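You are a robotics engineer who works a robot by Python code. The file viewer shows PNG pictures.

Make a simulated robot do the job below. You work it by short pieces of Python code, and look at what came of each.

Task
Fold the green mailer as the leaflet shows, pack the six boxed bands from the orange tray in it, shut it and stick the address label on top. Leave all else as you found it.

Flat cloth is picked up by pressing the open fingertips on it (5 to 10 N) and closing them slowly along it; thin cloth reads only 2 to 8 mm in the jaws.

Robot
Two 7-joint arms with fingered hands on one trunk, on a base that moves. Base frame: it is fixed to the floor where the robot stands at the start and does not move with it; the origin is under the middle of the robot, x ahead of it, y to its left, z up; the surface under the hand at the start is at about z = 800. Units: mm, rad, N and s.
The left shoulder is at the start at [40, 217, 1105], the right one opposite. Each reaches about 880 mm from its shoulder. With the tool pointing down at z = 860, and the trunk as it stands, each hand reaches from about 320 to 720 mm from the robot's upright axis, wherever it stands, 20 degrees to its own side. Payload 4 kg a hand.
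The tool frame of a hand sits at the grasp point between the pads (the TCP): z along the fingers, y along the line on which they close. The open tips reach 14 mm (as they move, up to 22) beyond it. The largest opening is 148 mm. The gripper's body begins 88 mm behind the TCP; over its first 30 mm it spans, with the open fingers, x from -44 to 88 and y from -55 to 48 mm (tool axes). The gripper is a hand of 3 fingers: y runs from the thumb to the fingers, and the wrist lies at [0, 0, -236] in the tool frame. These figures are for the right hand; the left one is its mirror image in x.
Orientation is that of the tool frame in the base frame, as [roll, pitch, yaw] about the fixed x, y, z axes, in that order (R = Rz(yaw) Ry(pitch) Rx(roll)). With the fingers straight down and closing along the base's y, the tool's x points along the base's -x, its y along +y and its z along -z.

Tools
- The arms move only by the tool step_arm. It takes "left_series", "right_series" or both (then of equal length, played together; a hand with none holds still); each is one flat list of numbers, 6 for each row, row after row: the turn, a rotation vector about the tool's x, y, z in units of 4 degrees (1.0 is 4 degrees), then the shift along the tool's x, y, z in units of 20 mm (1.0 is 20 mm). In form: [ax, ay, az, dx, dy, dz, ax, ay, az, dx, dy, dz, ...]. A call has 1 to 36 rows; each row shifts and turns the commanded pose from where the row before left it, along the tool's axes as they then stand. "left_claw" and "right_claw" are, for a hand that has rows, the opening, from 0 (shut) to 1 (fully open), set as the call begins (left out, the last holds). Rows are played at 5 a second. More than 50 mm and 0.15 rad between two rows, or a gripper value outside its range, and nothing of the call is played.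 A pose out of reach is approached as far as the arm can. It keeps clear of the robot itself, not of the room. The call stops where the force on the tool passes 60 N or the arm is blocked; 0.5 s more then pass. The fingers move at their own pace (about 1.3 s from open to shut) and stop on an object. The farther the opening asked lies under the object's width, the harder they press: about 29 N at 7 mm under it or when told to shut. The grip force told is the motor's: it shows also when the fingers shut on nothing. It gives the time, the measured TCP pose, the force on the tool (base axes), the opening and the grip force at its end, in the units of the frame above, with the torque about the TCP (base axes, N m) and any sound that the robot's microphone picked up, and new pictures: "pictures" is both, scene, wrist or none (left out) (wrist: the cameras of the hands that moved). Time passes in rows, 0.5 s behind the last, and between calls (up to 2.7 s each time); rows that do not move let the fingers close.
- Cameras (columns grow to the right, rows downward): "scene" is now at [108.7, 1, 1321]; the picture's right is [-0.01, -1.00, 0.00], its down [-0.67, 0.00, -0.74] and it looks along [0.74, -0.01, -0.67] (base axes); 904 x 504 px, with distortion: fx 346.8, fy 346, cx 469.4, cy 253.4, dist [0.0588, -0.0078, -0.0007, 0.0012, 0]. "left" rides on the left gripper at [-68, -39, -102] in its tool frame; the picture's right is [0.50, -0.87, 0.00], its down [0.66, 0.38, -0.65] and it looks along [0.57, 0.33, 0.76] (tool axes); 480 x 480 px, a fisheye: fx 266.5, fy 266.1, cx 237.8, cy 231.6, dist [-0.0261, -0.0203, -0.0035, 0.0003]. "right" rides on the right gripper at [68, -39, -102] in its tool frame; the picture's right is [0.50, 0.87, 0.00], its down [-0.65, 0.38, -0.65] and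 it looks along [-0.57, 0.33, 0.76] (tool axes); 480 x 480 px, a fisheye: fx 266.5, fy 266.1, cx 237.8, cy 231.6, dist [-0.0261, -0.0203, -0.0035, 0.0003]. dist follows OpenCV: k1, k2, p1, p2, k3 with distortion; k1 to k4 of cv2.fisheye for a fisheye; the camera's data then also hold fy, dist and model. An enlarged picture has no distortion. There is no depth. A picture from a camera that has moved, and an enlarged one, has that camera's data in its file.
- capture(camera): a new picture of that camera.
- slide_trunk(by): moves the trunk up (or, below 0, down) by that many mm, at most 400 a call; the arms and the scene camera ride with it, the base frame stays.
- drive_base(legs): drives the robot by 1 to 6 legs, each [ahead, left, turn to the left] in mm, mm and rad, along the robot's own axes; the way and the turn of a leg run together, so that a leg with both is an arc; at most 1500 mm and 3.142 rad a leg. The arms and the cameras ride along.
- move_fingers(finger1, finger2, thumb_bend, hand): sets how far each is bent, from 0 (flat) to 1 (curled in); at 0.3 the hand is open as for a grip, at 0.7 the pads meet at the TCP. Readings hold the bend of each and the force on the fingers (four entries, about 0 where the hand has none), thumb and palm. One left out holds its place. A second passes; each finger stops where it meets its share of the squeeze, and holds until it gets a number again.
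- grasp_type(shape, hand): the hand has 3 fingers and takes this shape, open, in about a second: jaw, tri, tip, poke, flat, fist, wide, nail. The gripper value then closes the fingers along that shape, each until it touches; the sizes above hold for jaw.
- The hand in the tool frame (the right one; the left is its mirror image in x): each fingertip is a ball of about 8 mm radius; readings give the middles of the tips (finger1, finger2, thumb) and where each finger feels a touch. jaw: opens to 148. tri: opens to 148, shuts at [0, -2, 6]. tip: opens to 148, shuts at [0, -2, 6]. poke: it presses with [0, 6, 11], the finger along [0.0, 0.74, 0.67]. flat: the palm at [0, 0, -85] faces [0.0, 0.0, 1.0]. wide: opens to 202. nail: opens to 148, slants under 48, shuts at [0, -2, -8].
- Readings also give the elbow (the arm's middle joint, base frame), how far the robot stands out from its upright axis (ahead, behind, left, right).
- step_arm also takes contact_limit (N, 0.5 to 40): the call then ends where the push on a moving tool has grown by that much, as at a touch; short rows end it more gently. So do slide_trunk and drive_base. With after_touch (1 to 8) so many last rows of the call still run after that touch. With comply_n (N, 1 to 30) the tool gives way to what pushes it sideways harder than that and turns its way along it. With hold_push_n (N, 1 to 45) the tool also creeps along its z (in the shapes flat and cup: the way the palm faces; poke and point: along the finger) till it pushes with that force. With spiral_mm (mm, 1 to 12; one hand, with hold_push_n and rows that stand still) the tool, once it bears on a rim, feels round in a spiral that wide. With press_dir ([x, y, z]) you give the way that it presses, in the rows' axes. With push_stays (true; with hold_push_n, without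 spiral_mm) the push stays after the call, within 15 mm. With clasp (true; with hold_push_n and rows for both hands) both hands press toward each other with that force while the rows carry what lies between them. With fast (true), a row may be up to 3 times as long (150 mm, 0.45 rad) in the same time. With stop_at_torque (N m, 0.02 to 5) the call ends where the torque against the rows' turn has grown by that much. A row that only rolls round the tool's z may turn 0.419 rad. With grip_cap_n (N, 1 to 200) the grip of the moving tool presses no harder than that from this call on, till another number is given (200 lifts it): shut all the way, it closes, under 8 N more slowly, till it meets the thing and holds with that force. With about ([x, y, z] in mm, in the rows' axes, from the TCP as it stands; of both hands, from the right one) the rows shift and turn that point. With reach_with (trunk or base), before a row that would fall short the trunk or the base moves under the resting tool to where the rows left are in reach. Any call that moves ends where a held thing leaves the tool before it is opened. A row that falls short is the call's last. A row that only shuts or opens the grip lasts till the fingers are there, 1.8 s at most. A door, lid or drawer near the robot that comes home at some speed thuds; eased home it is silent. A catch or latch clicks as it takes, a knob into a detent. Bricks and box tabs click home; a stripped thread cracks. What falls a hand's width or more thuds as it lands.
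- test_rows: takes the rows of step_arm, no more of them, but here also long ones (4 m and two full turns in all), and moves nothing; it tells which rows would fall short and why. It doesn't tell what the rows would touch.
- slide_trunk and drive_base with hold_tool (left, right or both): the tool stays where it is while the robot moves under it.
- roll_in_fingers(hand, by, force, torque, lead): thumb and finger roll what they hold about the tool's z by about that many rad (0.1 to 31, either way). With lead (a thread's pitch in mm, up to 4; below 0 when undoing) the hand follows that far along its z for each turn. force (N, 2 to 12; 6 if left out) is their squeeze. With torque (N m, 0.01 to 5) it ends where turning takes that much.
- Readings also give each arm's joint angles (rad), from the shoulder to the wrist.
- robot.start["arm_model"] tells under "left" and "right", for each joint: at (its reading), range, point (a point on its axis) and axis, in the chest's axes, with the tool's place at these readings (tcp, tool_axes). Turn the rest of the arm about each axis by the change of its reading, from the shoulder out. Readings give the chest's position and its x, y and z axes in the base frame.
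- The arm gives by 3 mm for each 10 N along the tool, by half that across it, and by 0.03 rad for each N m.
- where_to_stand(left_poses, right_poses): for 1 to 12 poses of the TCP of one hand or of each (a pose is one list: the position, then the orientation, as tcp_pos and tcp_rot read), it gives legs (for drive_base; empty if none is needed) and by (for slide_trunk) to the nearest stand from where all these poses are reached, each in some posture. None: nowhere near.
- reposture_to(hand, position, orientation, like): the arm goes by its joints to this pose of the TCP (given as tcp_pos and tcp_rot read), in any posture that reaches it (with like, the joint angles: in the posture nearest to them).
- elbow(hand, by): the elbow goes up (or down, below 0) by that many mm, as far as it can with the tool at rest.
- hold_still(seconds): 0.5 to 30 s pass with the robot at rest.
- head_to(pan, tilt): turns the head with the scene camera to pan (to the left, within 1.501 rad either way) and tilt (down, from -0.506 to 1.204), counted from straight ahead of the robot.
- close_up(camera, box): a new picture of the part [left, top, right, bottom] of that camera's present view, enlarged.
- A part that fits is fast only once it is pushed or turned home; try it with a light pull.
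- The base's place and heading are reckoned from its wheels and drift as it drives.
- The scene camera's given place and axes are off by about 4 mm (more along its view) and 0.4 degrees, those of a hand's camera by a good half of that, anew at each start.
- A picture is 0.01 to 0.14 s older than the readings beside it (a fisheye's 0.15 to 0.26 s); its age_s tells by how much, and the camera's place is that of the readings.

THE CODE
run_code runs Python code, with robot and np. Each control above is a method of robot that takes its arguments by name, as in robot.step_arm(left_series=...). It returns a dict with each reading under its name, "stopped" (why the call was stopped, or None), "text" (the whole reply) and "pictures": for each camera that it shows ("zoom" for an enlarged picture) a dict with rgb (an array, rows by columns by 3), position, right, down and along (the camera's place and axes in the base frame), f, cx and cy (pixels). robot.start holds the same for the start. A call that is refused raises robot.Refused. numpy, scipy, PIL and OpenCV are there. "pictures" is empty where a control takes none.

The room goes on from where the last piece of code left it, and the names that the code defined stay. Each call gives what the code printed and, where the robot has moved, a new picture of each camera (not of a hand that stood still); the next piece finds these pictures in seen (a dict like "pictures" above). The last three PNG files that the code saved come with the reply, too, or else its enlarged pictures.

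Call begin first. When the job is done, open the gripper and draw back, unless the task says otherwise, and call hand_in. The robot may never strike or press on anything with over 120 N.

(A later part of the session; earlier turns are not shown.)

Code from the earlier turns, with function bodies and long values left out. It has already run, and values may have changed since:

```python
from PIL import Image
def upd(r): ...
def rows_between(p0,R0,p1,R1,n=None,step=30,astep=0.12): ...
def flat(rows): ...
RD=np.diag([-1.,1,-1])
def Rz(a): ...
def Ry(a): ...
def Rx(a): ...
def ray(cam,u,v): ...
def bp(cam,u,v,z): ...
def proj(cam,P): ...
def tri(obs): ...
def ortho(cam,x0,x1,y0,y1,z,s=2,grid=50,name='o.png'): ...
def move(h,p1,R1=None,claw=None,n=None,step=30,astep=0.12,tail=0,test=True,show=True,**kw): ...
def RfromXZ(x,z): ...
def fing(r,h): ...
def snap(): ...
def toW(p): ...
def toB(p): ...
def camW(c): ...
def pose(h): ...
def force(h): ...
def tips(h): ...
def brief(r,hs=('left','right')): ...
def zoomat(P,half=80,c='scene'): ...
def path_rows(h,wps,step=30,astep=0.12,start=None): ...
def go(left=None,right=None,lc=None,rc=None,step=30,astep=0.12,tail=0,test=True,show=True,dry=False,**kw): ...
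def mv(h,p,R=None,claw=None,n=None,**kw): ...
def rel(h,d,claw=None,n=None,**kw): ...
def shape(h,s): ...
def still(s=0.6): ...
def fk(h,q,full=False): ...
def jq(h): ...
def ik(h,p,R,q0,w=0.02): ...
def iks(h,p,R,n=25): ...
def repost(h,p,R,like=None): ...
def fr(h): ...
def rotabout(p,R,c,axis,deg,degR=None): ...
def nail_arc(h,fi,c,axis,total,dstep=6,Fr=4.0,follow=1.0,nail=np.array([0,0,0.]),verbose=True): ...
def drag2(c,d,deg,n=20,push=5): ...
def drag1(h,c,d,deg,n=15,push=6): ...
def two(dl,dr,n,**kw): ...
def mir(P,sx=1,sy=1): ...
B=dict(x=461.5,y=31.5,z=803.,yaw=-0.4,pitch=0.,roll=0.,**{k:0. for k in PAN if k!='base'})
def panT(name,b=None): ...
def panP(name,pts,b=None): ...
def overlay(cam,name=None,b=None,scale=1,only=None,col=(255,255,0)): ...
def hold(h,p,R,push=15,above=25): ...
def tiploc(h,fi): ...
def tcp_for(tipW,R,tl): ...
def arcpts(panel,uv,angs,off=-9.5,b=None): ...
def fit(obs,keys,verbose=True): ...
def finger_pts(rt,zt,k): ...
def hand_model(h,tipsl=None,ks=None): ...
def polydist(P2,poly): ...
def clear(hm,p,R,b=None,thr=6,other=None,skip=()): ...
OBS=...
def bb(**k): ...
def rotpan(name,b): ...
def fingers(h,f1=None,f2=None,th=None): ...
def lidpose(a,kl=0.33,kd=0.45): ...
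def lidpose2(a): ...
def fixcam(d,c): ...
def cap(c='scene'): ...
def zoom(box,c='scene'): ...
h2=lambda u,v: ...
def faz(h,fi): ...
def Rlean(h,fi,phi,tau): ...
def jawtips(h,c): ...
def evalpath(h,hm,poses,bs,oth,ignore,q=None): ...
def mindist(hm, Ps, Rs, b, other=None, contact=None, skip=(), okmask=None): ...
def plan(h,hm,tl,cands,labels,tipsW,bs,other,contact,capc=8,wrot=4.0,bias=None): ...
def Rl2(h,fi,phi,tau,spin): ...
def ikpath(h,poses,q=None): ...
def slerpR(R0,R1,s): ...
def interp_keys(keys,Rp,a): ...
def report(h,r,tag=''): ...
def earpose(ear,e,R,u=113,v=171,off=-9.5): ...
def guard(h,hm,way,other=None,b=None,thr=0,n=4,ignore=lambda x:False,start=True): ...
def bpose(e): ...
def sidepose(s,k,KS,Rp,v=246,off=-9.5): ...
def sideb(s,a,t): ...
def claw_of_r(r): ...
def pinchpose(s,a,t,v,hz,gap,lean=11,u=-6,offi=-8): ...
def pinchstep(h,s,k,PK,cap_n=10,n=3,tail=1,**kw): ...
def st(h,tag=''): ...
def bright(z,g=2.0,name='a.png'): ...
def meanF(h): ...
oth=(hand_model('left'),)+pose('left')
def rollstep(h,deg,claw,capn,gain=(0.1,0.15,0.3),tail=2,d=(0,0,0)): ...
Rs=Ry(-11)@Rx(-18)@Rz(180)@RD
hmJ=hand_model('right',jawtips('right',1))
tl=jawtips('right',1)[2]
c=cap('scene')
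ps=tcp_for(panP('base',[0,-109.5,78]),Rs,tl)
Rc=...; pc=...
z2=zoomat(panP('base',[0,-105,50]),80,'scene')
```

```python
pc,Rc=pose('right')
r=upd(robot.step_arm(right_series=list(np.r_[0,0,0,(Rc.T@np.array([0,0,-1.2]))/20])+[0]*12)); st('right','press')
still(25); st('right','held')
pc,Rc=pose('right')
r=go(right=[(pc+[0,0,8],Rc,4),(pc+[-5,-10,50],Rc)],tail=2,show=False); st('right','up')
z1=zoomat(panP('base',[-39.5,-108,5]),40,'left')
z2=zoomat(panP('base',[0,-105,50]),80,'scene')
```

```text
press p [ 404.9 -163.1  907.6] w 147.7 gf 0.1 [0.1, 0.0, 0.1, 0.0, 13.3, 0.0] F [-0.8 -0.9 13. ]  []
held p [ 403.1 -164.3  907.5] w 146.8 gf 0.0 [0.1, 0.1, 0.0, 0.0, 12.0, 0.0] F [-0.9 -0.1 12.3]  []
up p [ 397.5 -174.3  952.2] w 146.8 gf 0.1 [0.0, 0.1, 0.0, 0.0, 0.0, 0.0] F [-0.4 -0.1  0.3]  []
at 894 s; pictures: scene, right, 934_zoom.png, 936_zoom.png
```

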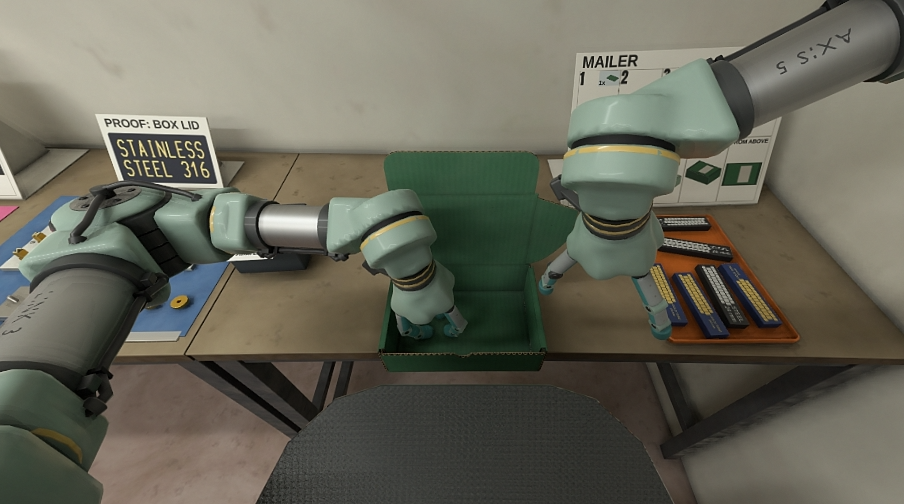

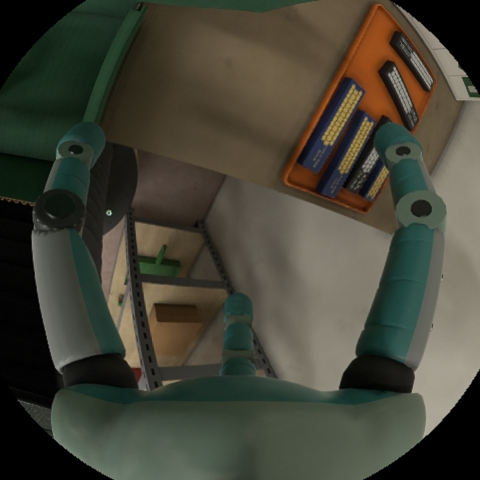

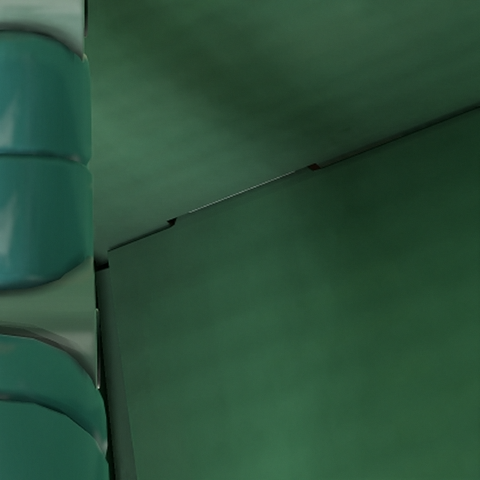

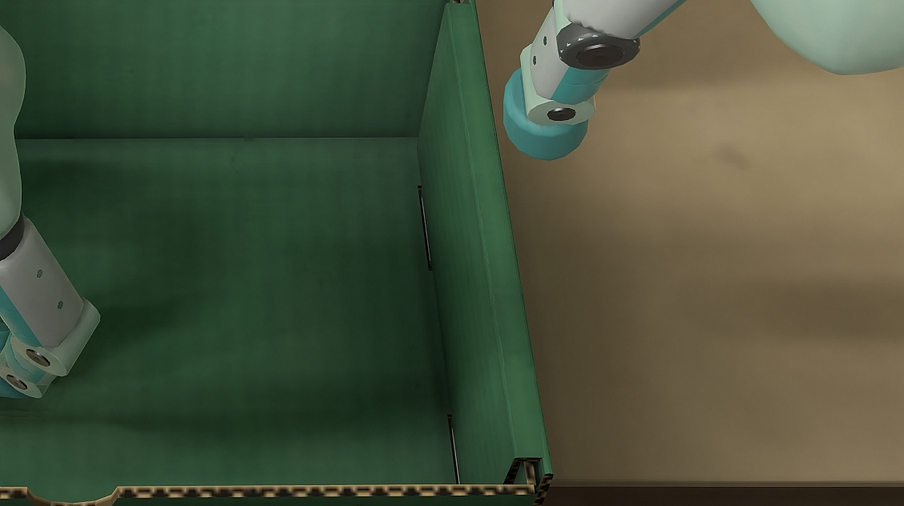

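```python
pr,Rr=pose('right'); pl,Rl=pose('left')
r=go(right=[(np.array([395,-250,990.]),Rz(150)@RD)],show=False)
r=go(left=[(pl+[0,0,10],Rl,3),(pl+[-10,-5,60],Rl),(np.array([385,60,925.]),Rz(90)@RD),(np.array([370,260,960.]),Rz(90)@RD)],step=25,tail=2)
B['y']=22.5
c=cap('scene'); overlay(c,'ov.png',B,2)
z=zoomat(panP('base',[0,0,30]),120,'scene')
```

```text
t 899.8 stopped: None
  L p [368.  260.3 953.6] z [ 0.   -0.01 -1.  ] y [-1.  0. -0.] F [-0.6 -0.4  0.2] w 21.9 gf 0.1 ff [0.2, 0.1, 0.1, 0.0, 0.1, 0.0]
at 900 s; pictures: scene, right, left, ov.png
```

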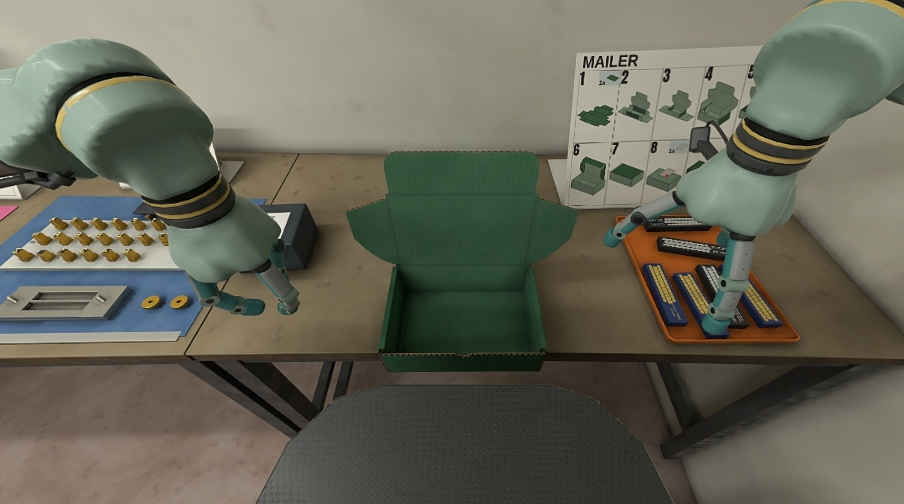

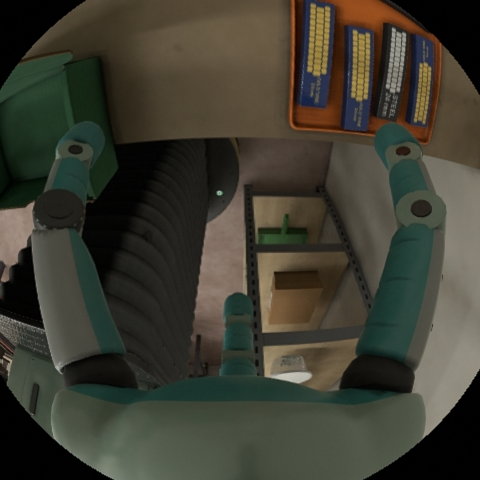

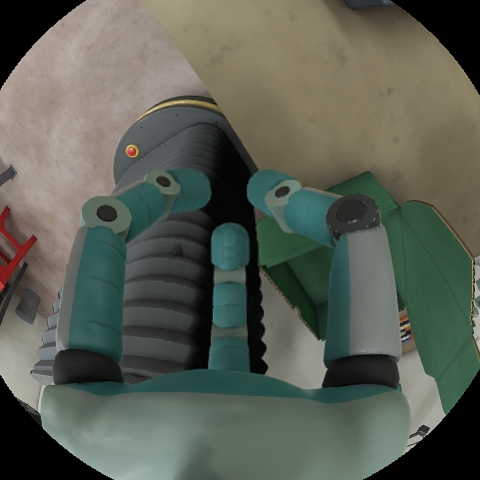

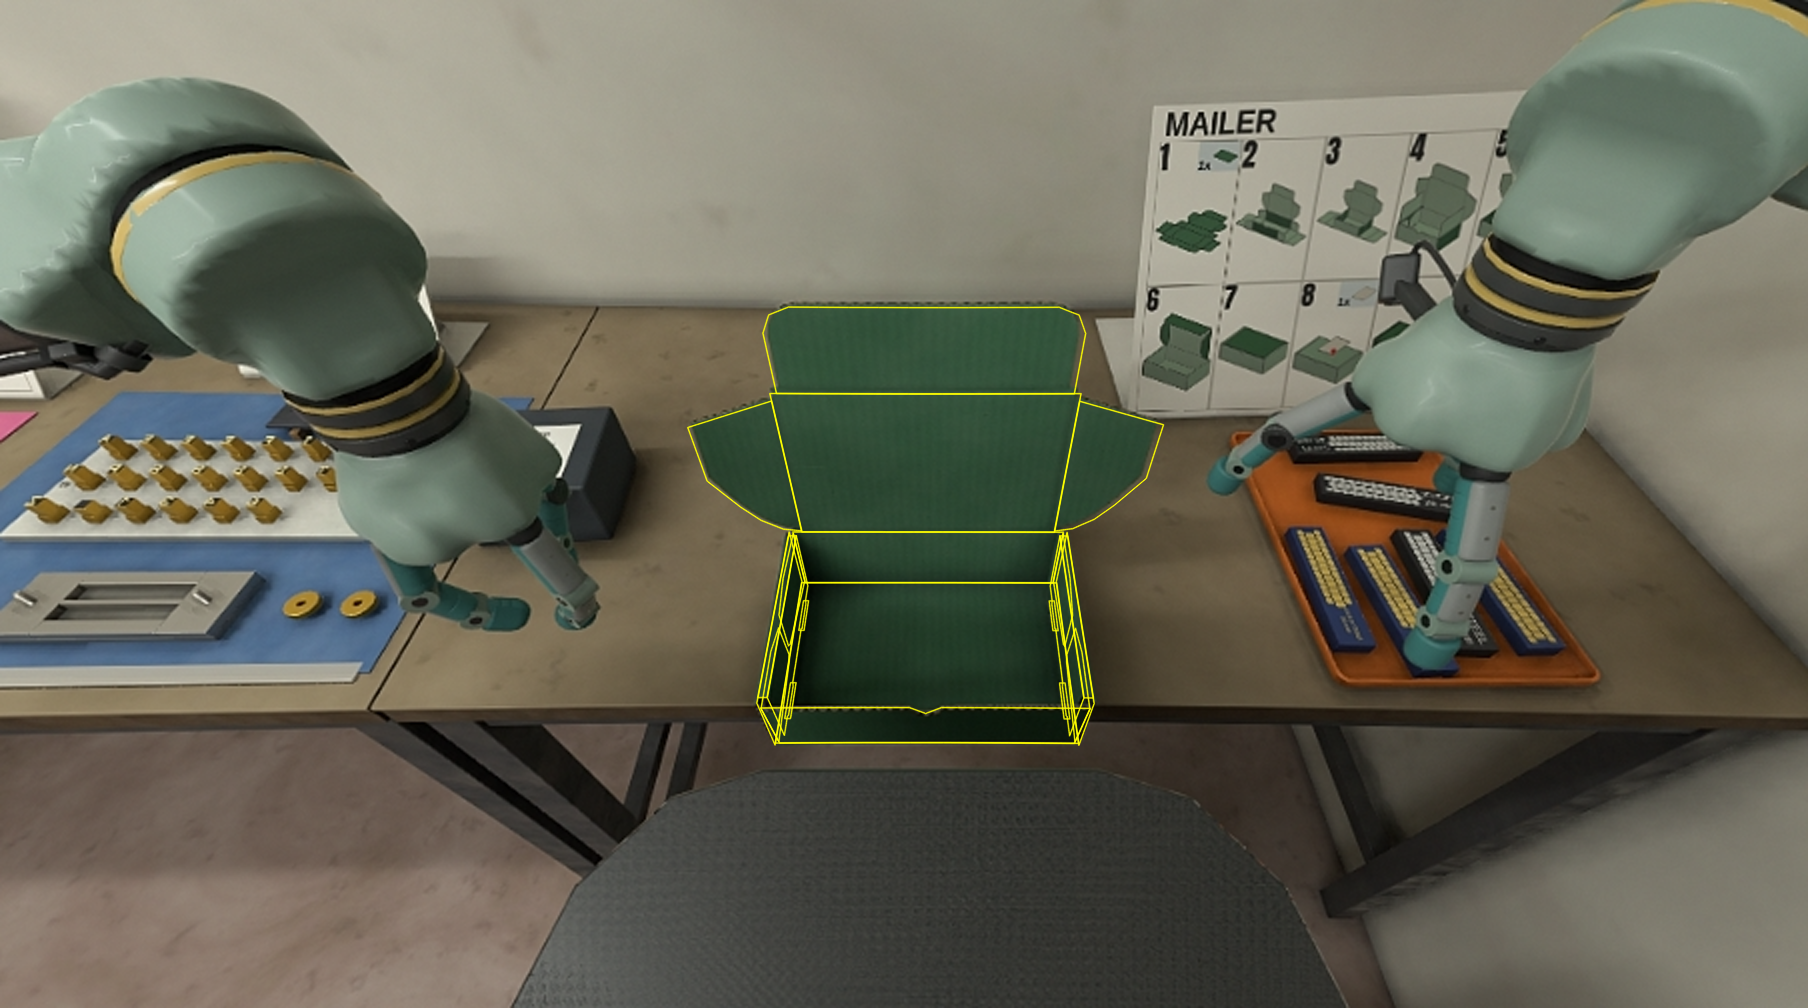

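```python
Rq=Rz(90)@RD
hm=hand_model('left',jawtips('left',0.65))
print(jawtips('left',0.65))
way=[(np.array([350,120,930.]),Rq),(np.array([344,22.5,915.]),Rq),(np.array([344,22.5,832.]),Rq)]
for w in way: print(clear(hm,w[0],w[1],B,thr=10)[:5])
go(left=way,dry=True)
```

```text
[[-48.41  27.95   6.  ]
 [ 48.41  27.95   6.  ]
 [  0.   -55.9    6.  ]]
[]
[]
[('front', 'f1d', 5), ('front', 'f0d', 5), ('front', 'f0m', 6), ('front', 'f1m', 6), ('front', 'f1p', 7)]
every row is in reach
left fingertips at the last pose, as now bent (base frame): [[437.0, -22.0, 826.0], [434.0, -56.0, 825.0], [463.0, -42.0, 825.0]]
at 900 s; pictures: scene
```

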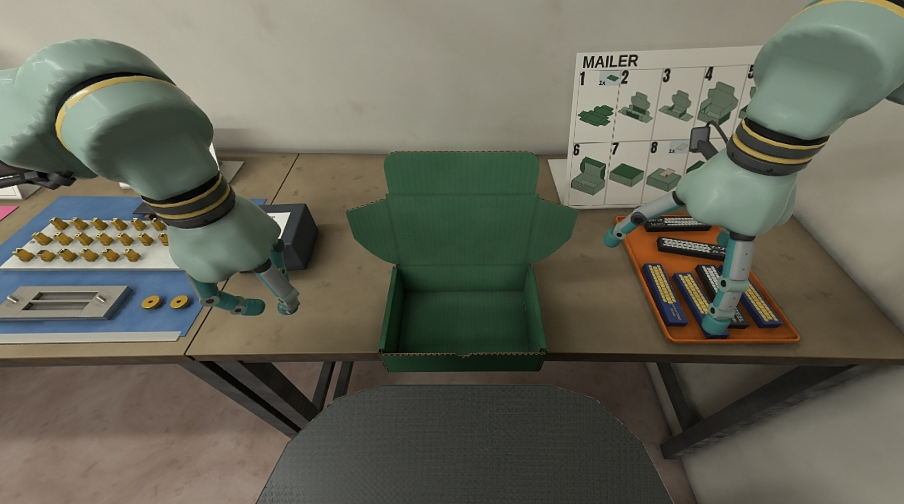

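```python
way=[(np.array([350,120,930.]),Rq),(np.array([343,22.5,915.]),Rq)]
r=go(left=way,lc=0.75,tail=2,show=False); st('left')
way=[(np.array([343,22.5,835.]),Rq)]
r=go(left=way,step=15,contact_limit=3,show=False); st('left'); print(tips('left').round(0))
if not r['stopped']:
    r=go(left=[(np.array([343+12+58,22.5,835.]),Rq,14)],contact_limit=5,tail=1,show=False); st('left'); print(tips('left').round(0))
B['x']=465
c=cap('scene'); overlay(c,'ov.png',B,2)
```

```text
p [343.8  24.  914.5] w 105.9 gf 0.1 [0.0, 0.1, 0.1, 0.1, 0.0, 0.0] F [ 0.1 -0.4  0.2]  []
 p [343.6  21.4 836.5] w 105.9 gf 0.1 [0.1, 0.0, 0.1, 0.0, 0.1, 0.0] F [-0.5  0.3  0.3]  []
[[311.  76. 830.]
 [313. -33. 830.]
 [406.  22. 831.]]
 p [413.8  24.6 833.9] w 111.0 gf 0.1 [0.1, 0.2, 0.1, 0.0, 0.0, 0.0] F [-0.6  0.   1. ]  []
[[382.  79. 828.]
 [381. -31. 828.]
 [476.  25. 828.]]
at 910 s; pictures: scene, left, ov.png
```

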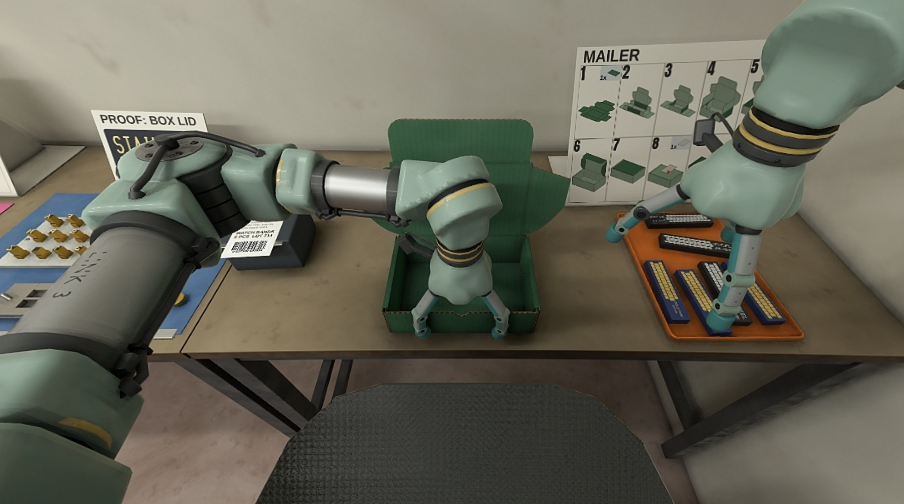

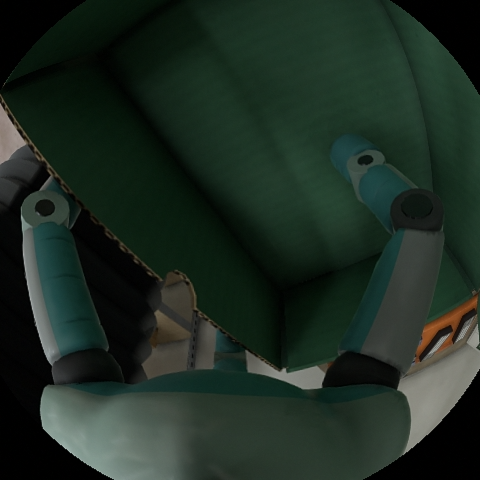

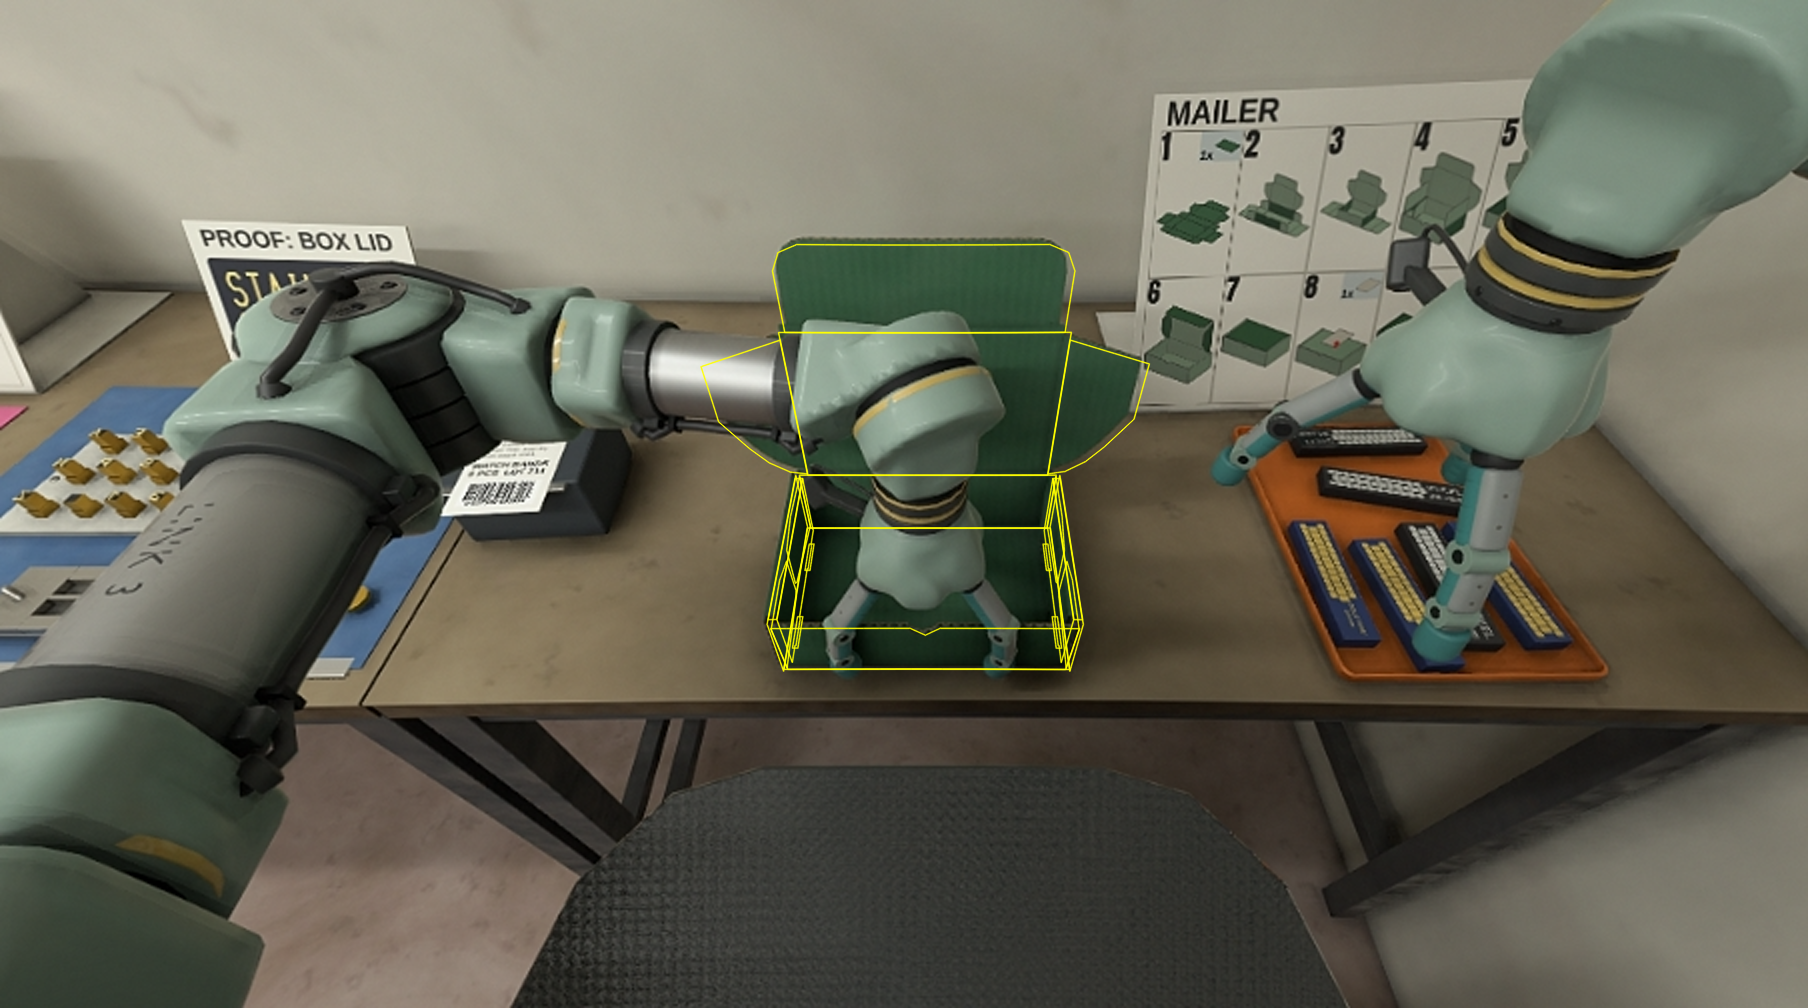

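```python
pl,Rl=pose('left')
r=go(left=[(pl+[-12,0,0],Rq,2),(pl+[-14,0,90],Rq),(np.array([330,300,990.]),Rq)],right=[(np.array([330,-260,1000.]),Rz(90)@RD),(np.array([330,-190,1010.]),Rz(90)@RD)],step=25,tail=2,show=False)
cS=cap('scene'); zS=zoomat([535,-405,810],115,'scene')
cR=cap('right')
```

```text
at 915 s; pictures: scene, right, left, 960_zoom.png
```

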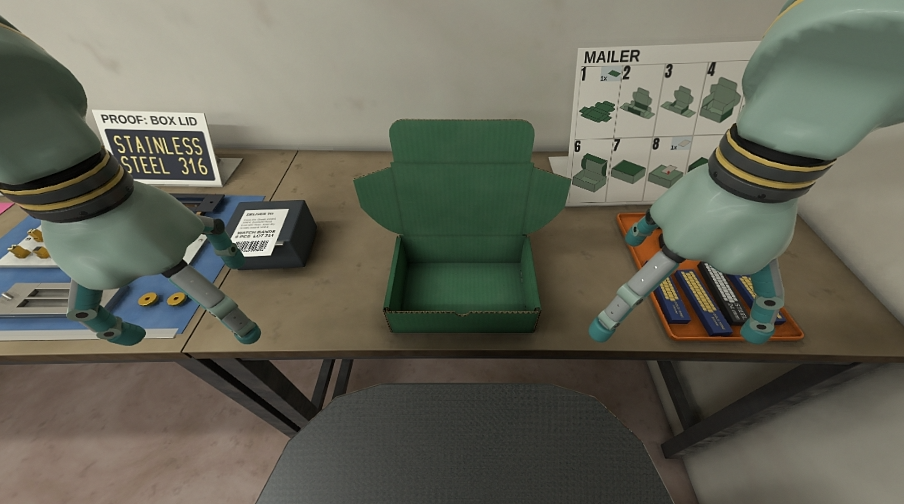

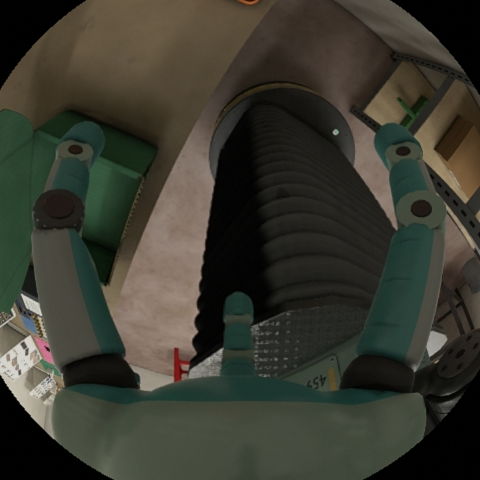

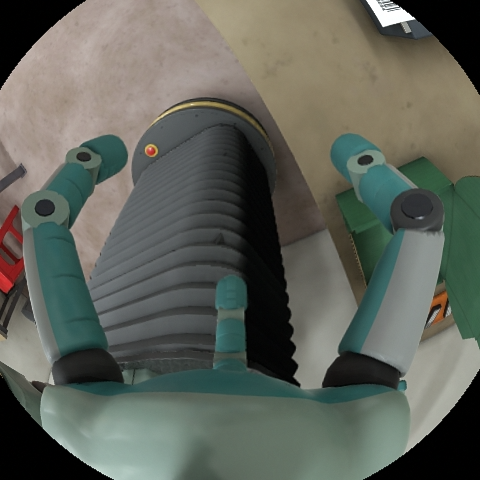

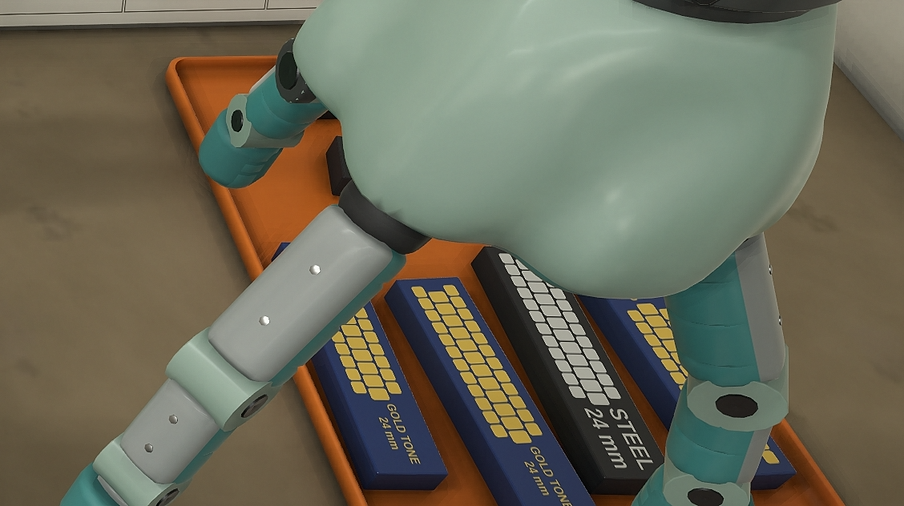

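```python
r=go(right=[(np.array([310,-330,980.]),Rz(45)@RD),(np.array([290,-440,930.]),Rz(0)@RD)],step=30,tail=3,show=False)
print([l for l in r['text'].split('\n') if 'stands out' in l or 'elbow' in l])
zS=zoomat([520,-405,810],125,'scene')
zR=zoomat([500,-405,810],100,'right')
o=ortho(zS,380,700,-530,-280,818,s=3,name='o.png')
```

```text
['left_elbow: [388.9, 498.1, 1160.3]', 'right_elbow: [91.2, -593.7, 1077.3]', 'stands out: [395.0, 276.0, 601.0, 652.0]']
at 918 s; pictures: scene, right, o.png
```

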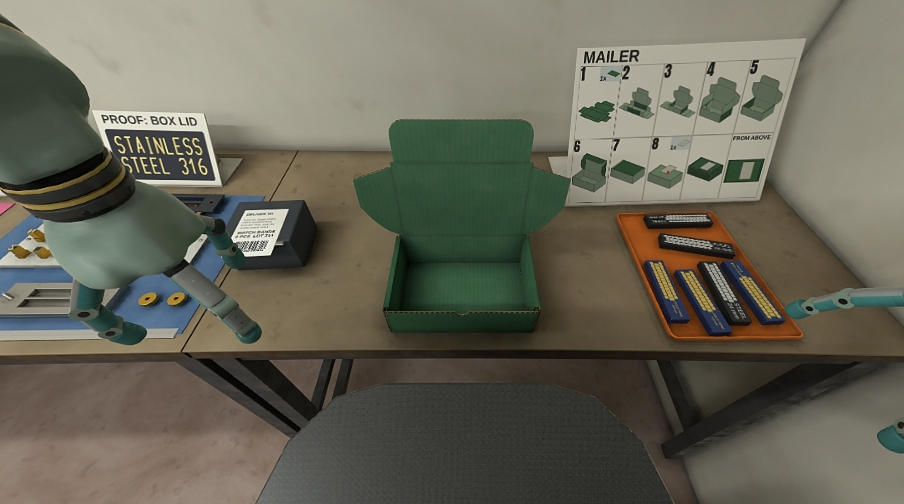

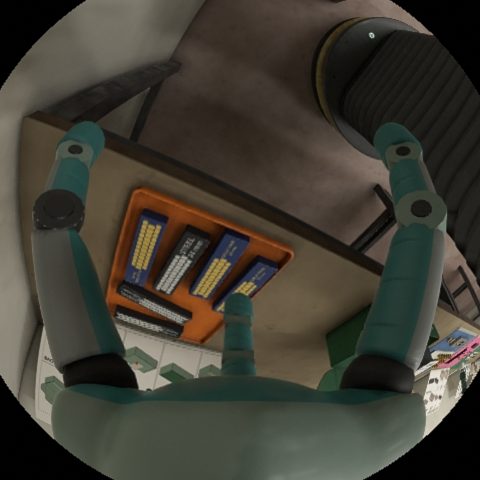

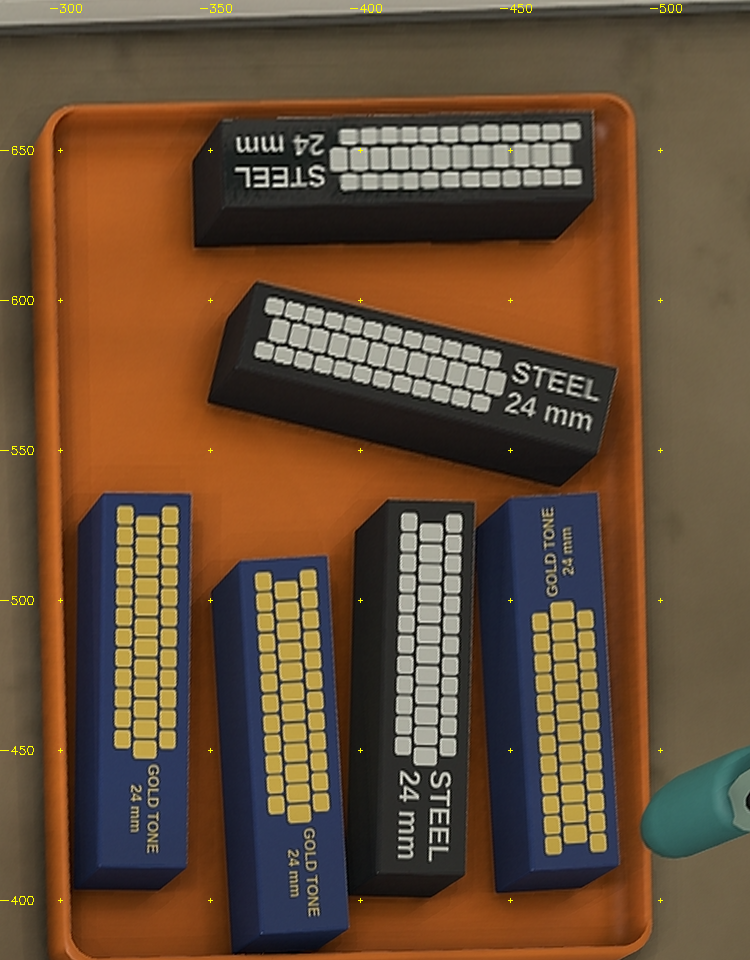

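```python
o2=ortho(zR,380,700,-530,-280,818,s=3,name='o2.png')
Image.fromarray(np.hstack([o,o2])).save('o3.png')
zR2=zoomat([450,-405,810],70,'right')
o4=ortho(zR2,380,560,-530,-280,818,s=5,name='o4.png')
```

```text
at 918 s; pictures: o2.png, o3.png, o4.png
```

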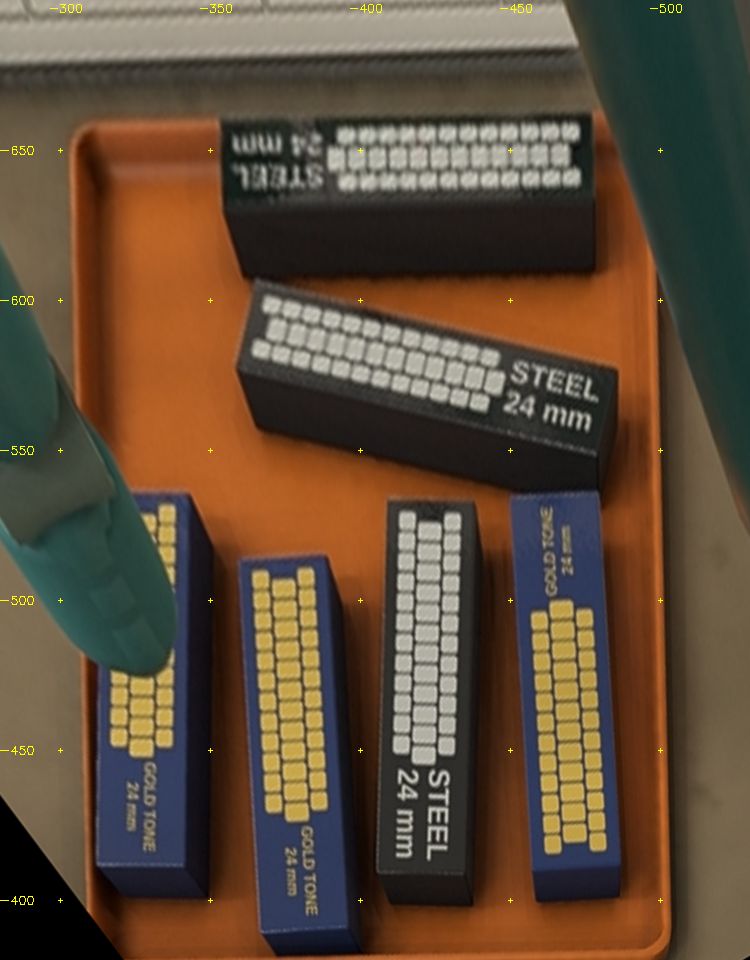

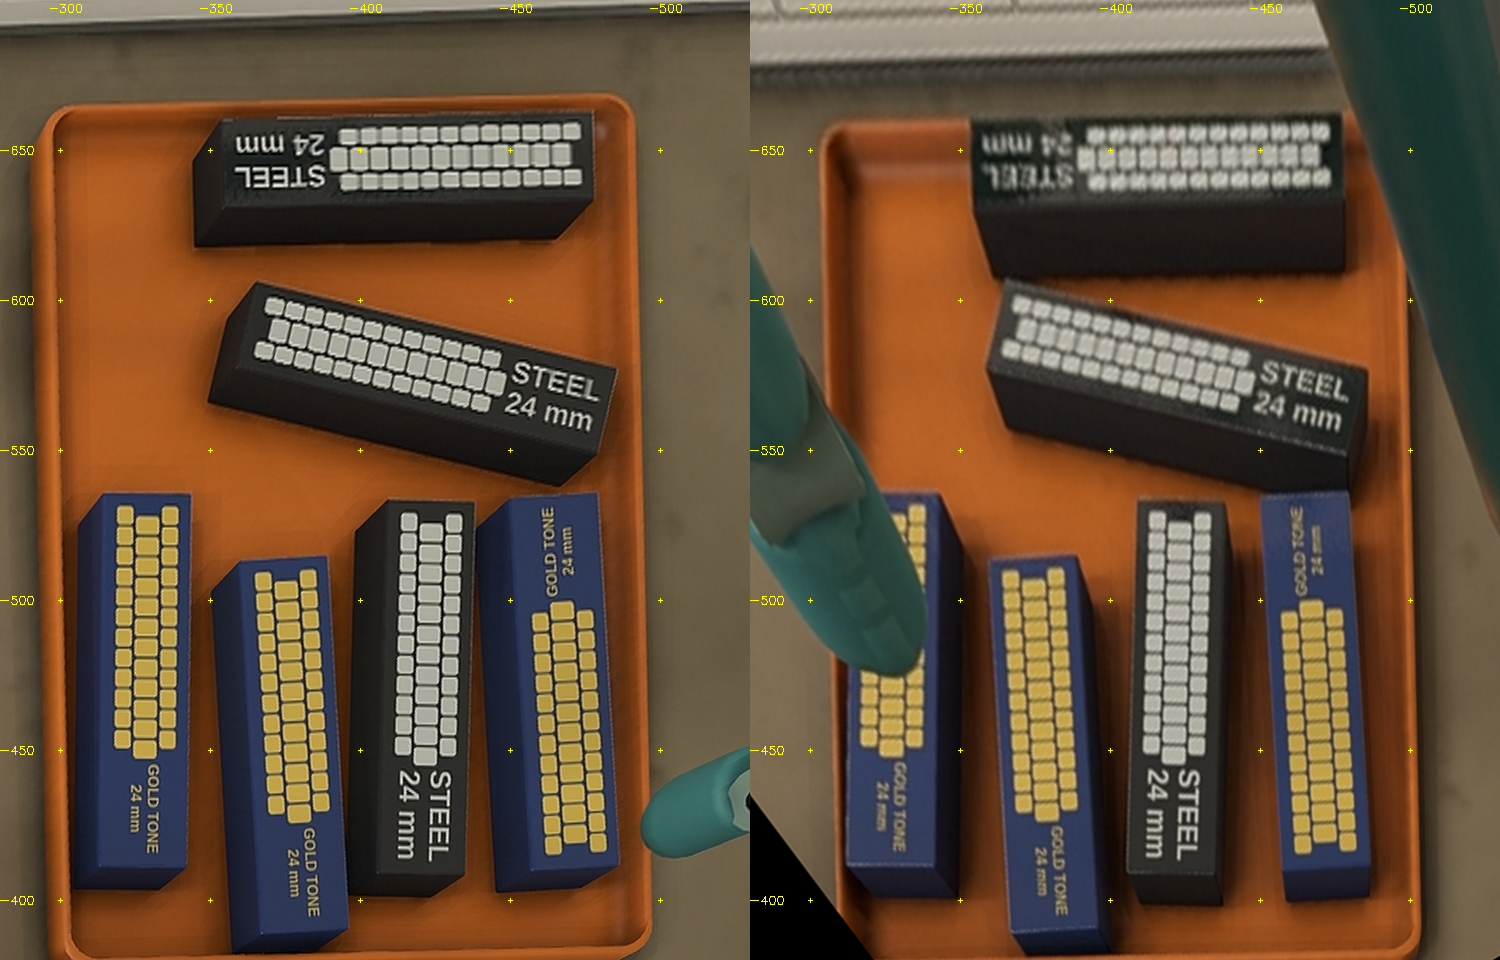

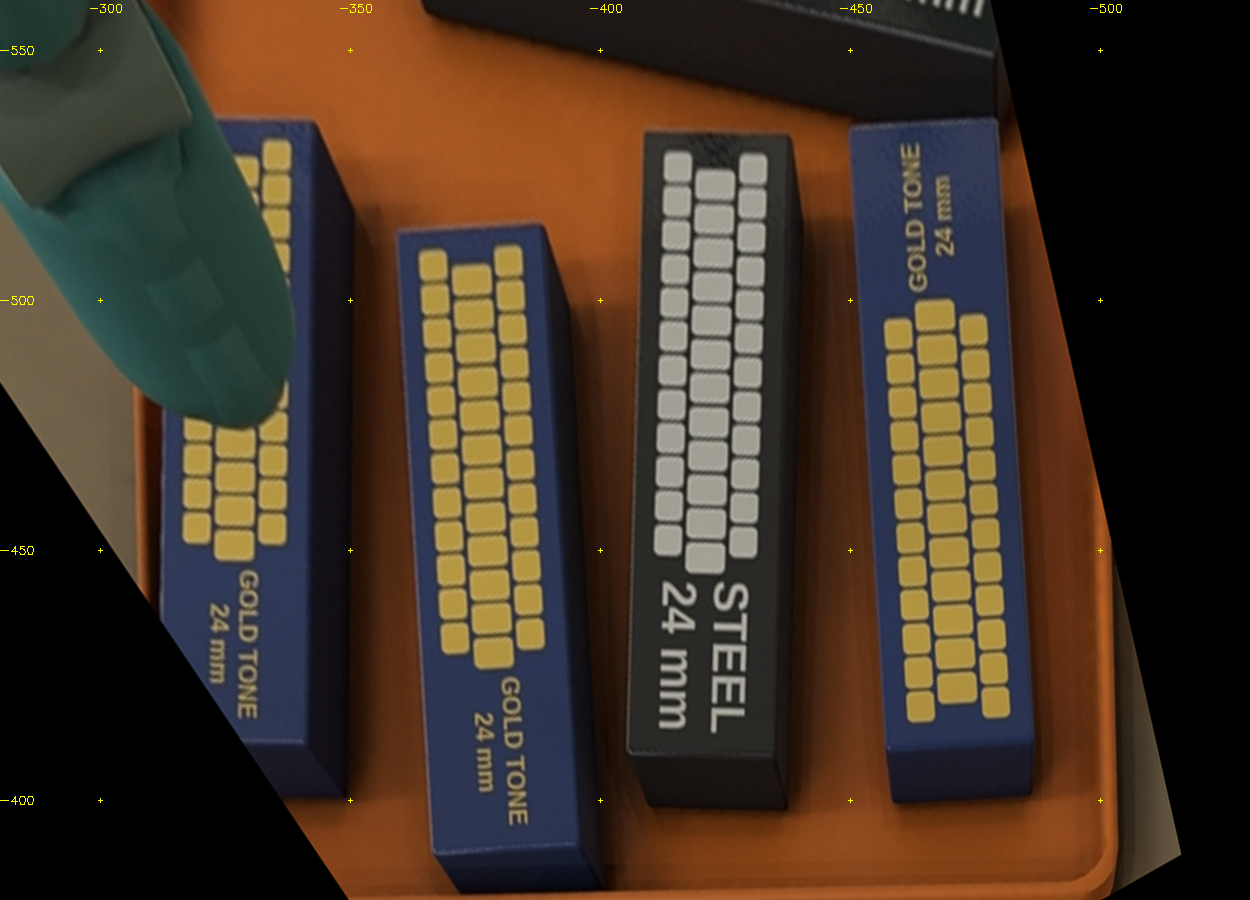

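```python
for r_ in (20,30,35,45,82): print(r_, np.round(finger_pts(r_,6,0.25),1).tolist())
BX={1:[473.5,-328,-0.6],2:[451.8,-378,3.1],3:[471,-422,-1.5],4:[473.3,-468.5,3.4],5:[577.5,-422.3,76.6],6:[647,-416.2,91.4]}
# tray rim from two views
def o2w(c,r,z=818): return np.array([700-r/3,-280-c/3,z])
for nm,a,b in [('farleft',(58,112),(84,128)),('nearright',(640,945),(662,952))]:
    pa=proj(zS,o2w(*a))[0]; pb=proj(zR,o2w(*b))[0]
    print(nm,tri([(zS,*pa),(zR,*pb)]))
o=ortho(zS,370,700,-530,-280,812.5,s=3,name='o.png'); o2=ortho(zR,370,700,-530,-280,812.5,s=3,name=None)
Image.fromarray(np.hstack([o,o2])).save('o3.png')
```

```text
20 [[36.0, -88.0], [52.0, -39.6], [33.6, -8.6], [20.0, 6.0]]
30 [[36.0, -88.0], [58.1, -42.0], [42.5, -9.6], [30.0, 6.0]]
35 [[36.0, -88.0], [60.7, -43.4], [46.7, -10.2], [35.0, 6.0]]
45 [[36.0, -88.0], [64.9, -46.0], [54.7, -11.5], [45.0, 6.0]]
82 [[36.0, -88.0], [67.8, -48.1], [78.1, -13.6], [82.0, 6.0]]
farleft (array([ 669.43, -303.2 ,  811.97]), [np.float64(0.05643791657377611), np.float64(0.05643791657382749)])
nearright (array([ 389.22, -501.57,  809.69]), [np.float64(0.2887322572205693), np.float64(0.2887322572206393)])
at 918 s; pictures: o.png, o3.png
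```

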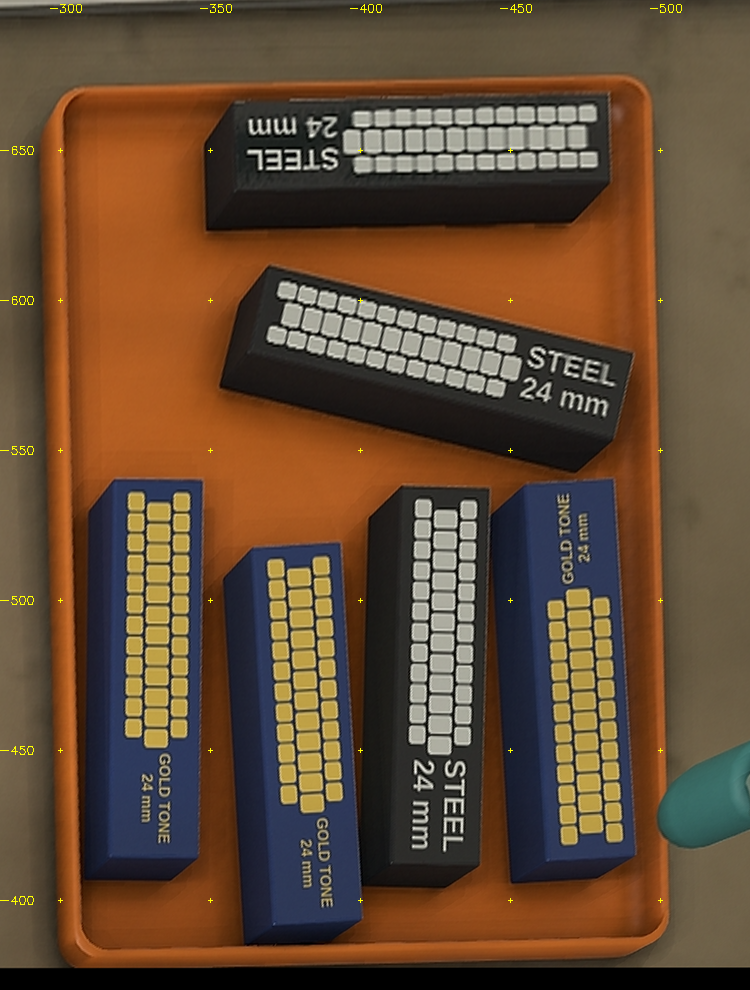

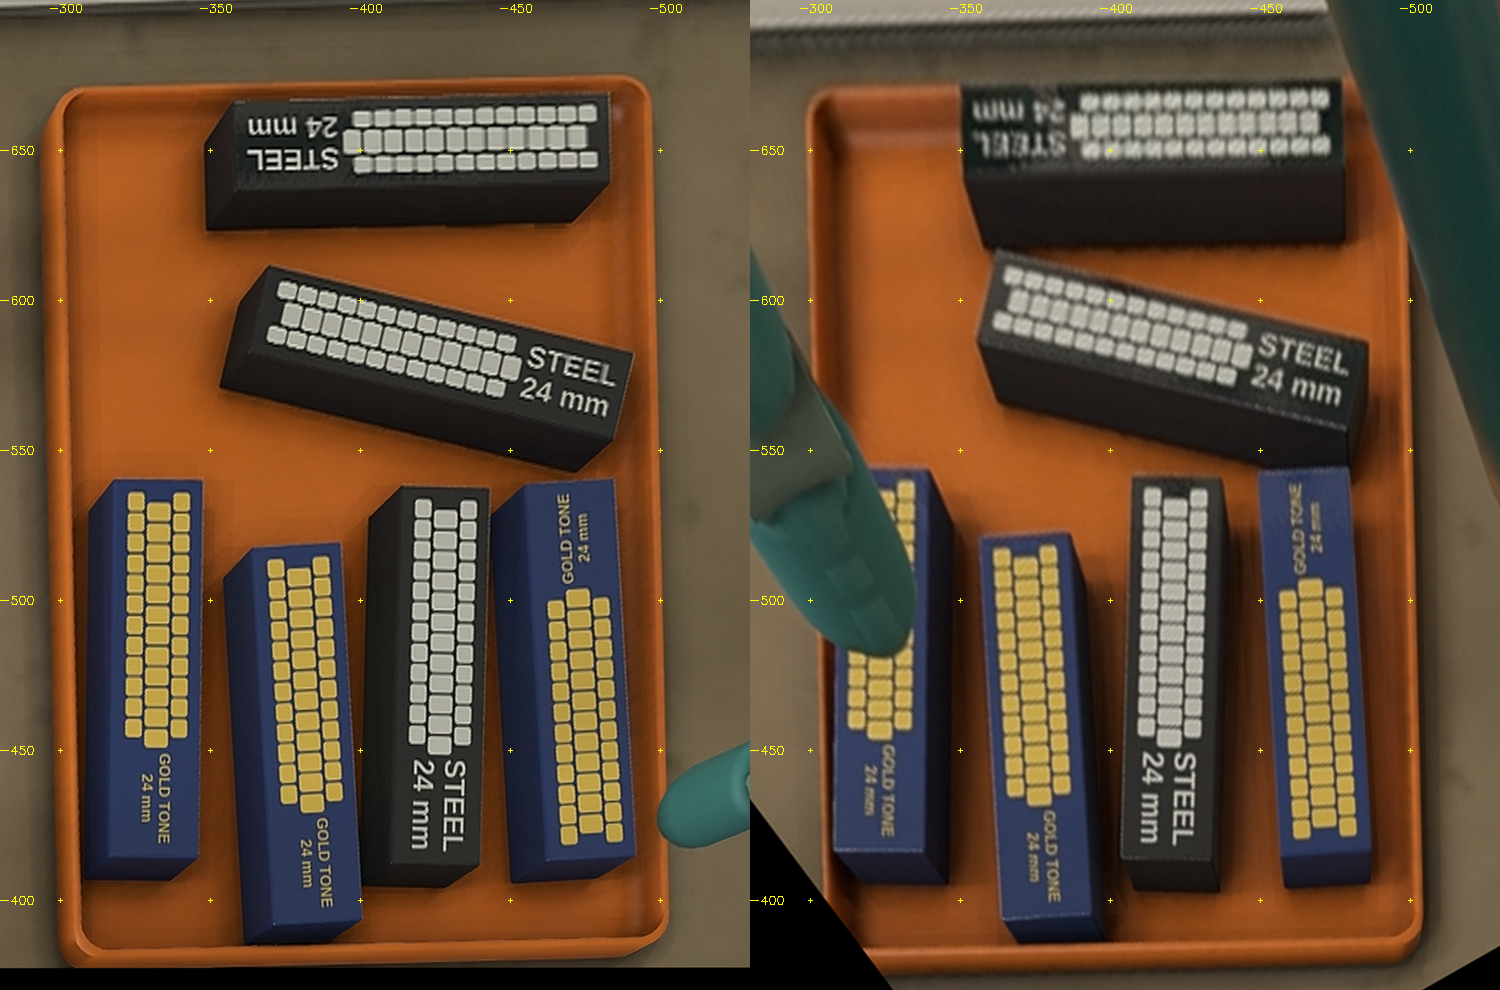

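```python
OBS.pop('tray',None)
RIM={'rimL':([528,-302.7,806.5],0.7,[143,2,5.5]),'rimR':([530,-499.8,806.5],0.9,[143,2,5.5]),'rimF':([672.5,-399,806.5],0.9,[2,98,5.5]),'rimN':([384.5,-403,806.5],0.9,[2,98,5.5]),'trayfloor':([529,-401,803],0.8,[143,98,1.5])}
BZ={k:811.3 for k in BX}
def obsboxes(skip=()):
    for k in list(OBS):
        if k.startswith('bx') or k in RIM: OBS.pop(k)
    for k,(c,a,h) in RIM.items(): OBS[k]=(np.array(c,float),Rz(a),np.array(h,float))
    for k,(x,y,a) in BX.items():
        if k not in skip: OBS['bx%d'%k]=(np.array([x,y,BZ[k]]),Rz(a),np.array([62,14.5,6.7]))
def clr(hm,p,R,b=None,thr=4,other=None):
    o=[(k,g,d+8) if k in OBS else (k,g,d) for k,g,d in clear(hm,p,R,b,thr=thr,other=other)]
    return sorted([x for x in o if x[2]<thr],key=lambda x:x[2])
def gpose(x,y,psi,ztip,along=0,side=0):
    R=Rz(psi)@RD
    return np.array([x,y,ztip+6])+R[:,1]*(7.5+side)+Rz(psi)[:,0]*along,R
def hmr(r_,h='right'): return hand_model(h,jawtips(h,claw_of_r(r_)))
obsboxes()
p,R=gpose(*BX[5],814.5,along=6,side=1); print(p,clr(hmr(35),p,R))
go(right=[(p+[0,0,100],R),(p,R)],dry=True)
p,R=gpose(*BX[6],820,side=1); print(p,clr(hmr(35),p,R))
go(right=[(p+[0,0,100],R),(p,R)],dry=True)
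# box position refit
c=cap('scene'); z=zoomat(panP('base',[0,0,30]),110,'scene'); overlay(z,'ov.png',bb(x=466,y=23.5),2)
for yy in (58,8,-42):
    p,R=gpose(B['x']+4,B['y']+yy,0,B['z']+10); print(yy,clr(hmr(34),p,R,thr=12))
```

```text
[ 570.62 -414.49  820.5 ] [('trayfloor', 'f1d', 1), ('trayfloor', 'f0d', 1), ('trayfloor', 'f2d', 1), ('bx4', 'f0d', 3), ('bx5', 'f1d', 3), ('bx5', 'f0d', 3)]
every row is in reach
right fingertips at the last pose, as now bent (base frame): [[559.0, -552.0, 815.0], [607.0, -419.0, 815.0], [699.0, -527.0, 816.0]]
[ 638.5  -416.41  826.  ] [('rimF', 'f2d', -1), ('bx6', 'f1d', 3), ('bx6', 'f0d', 3)]
every row is in reach
right fingertips at the last pose, as now bent (base frame): [[642.0, -576.0, 821.0], [654.0, -434.0, 821.0], [771.0, -516.0, 822.0]]
58 [('base', 'f1d', 2), ('base', 'f0d', 2), ('base', 'f2d', 2), ('inL', 'f1p', 2), ('inL', 'f0p', 2), ('table', 'f1d', 3), ('table', 'f0d', 3), ('table', 'f2d', 3), ('inL', 'f0m', 4), ('inL', 'f1m', 4), ('stL', 'f1p', 6), ('stL', 'f0p', 6), ('feL', 'f0p', 8), ('beL', 'f1p', 8), ('back', 'f1p', 9), ('feL', 'f0m', 10), ('beL', 'f1m', 11), ('outL', 'f1p', 11), ('outL', 'f0p', 11)]
8 [('base', 'f1d', 2), ('base', 'f0d', 2), ('base', 'f2d', 2), ('table', 'f1d', 3), ('table', 'f0d', 3), ('table', 'f2d', 3), ('back', 'f1p', 9)]
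-42 [('base', 'f1d', 2), ('base', 'f0d', 2), ('base', 'f2d', 2), ('inR', 'f2p', 3), ('table', 'f1d', 3), ('table', 'f0d', 3), ('table', 'f2d', 3), ('inR', 'f2m', 7), ('back', 'f1p', 9), ('stR', 'f2p', 9), ('beR', 'f2p', 10), ('outR', 'f2p', 11)]
at 918 s; pictures: scene, ov.png
```

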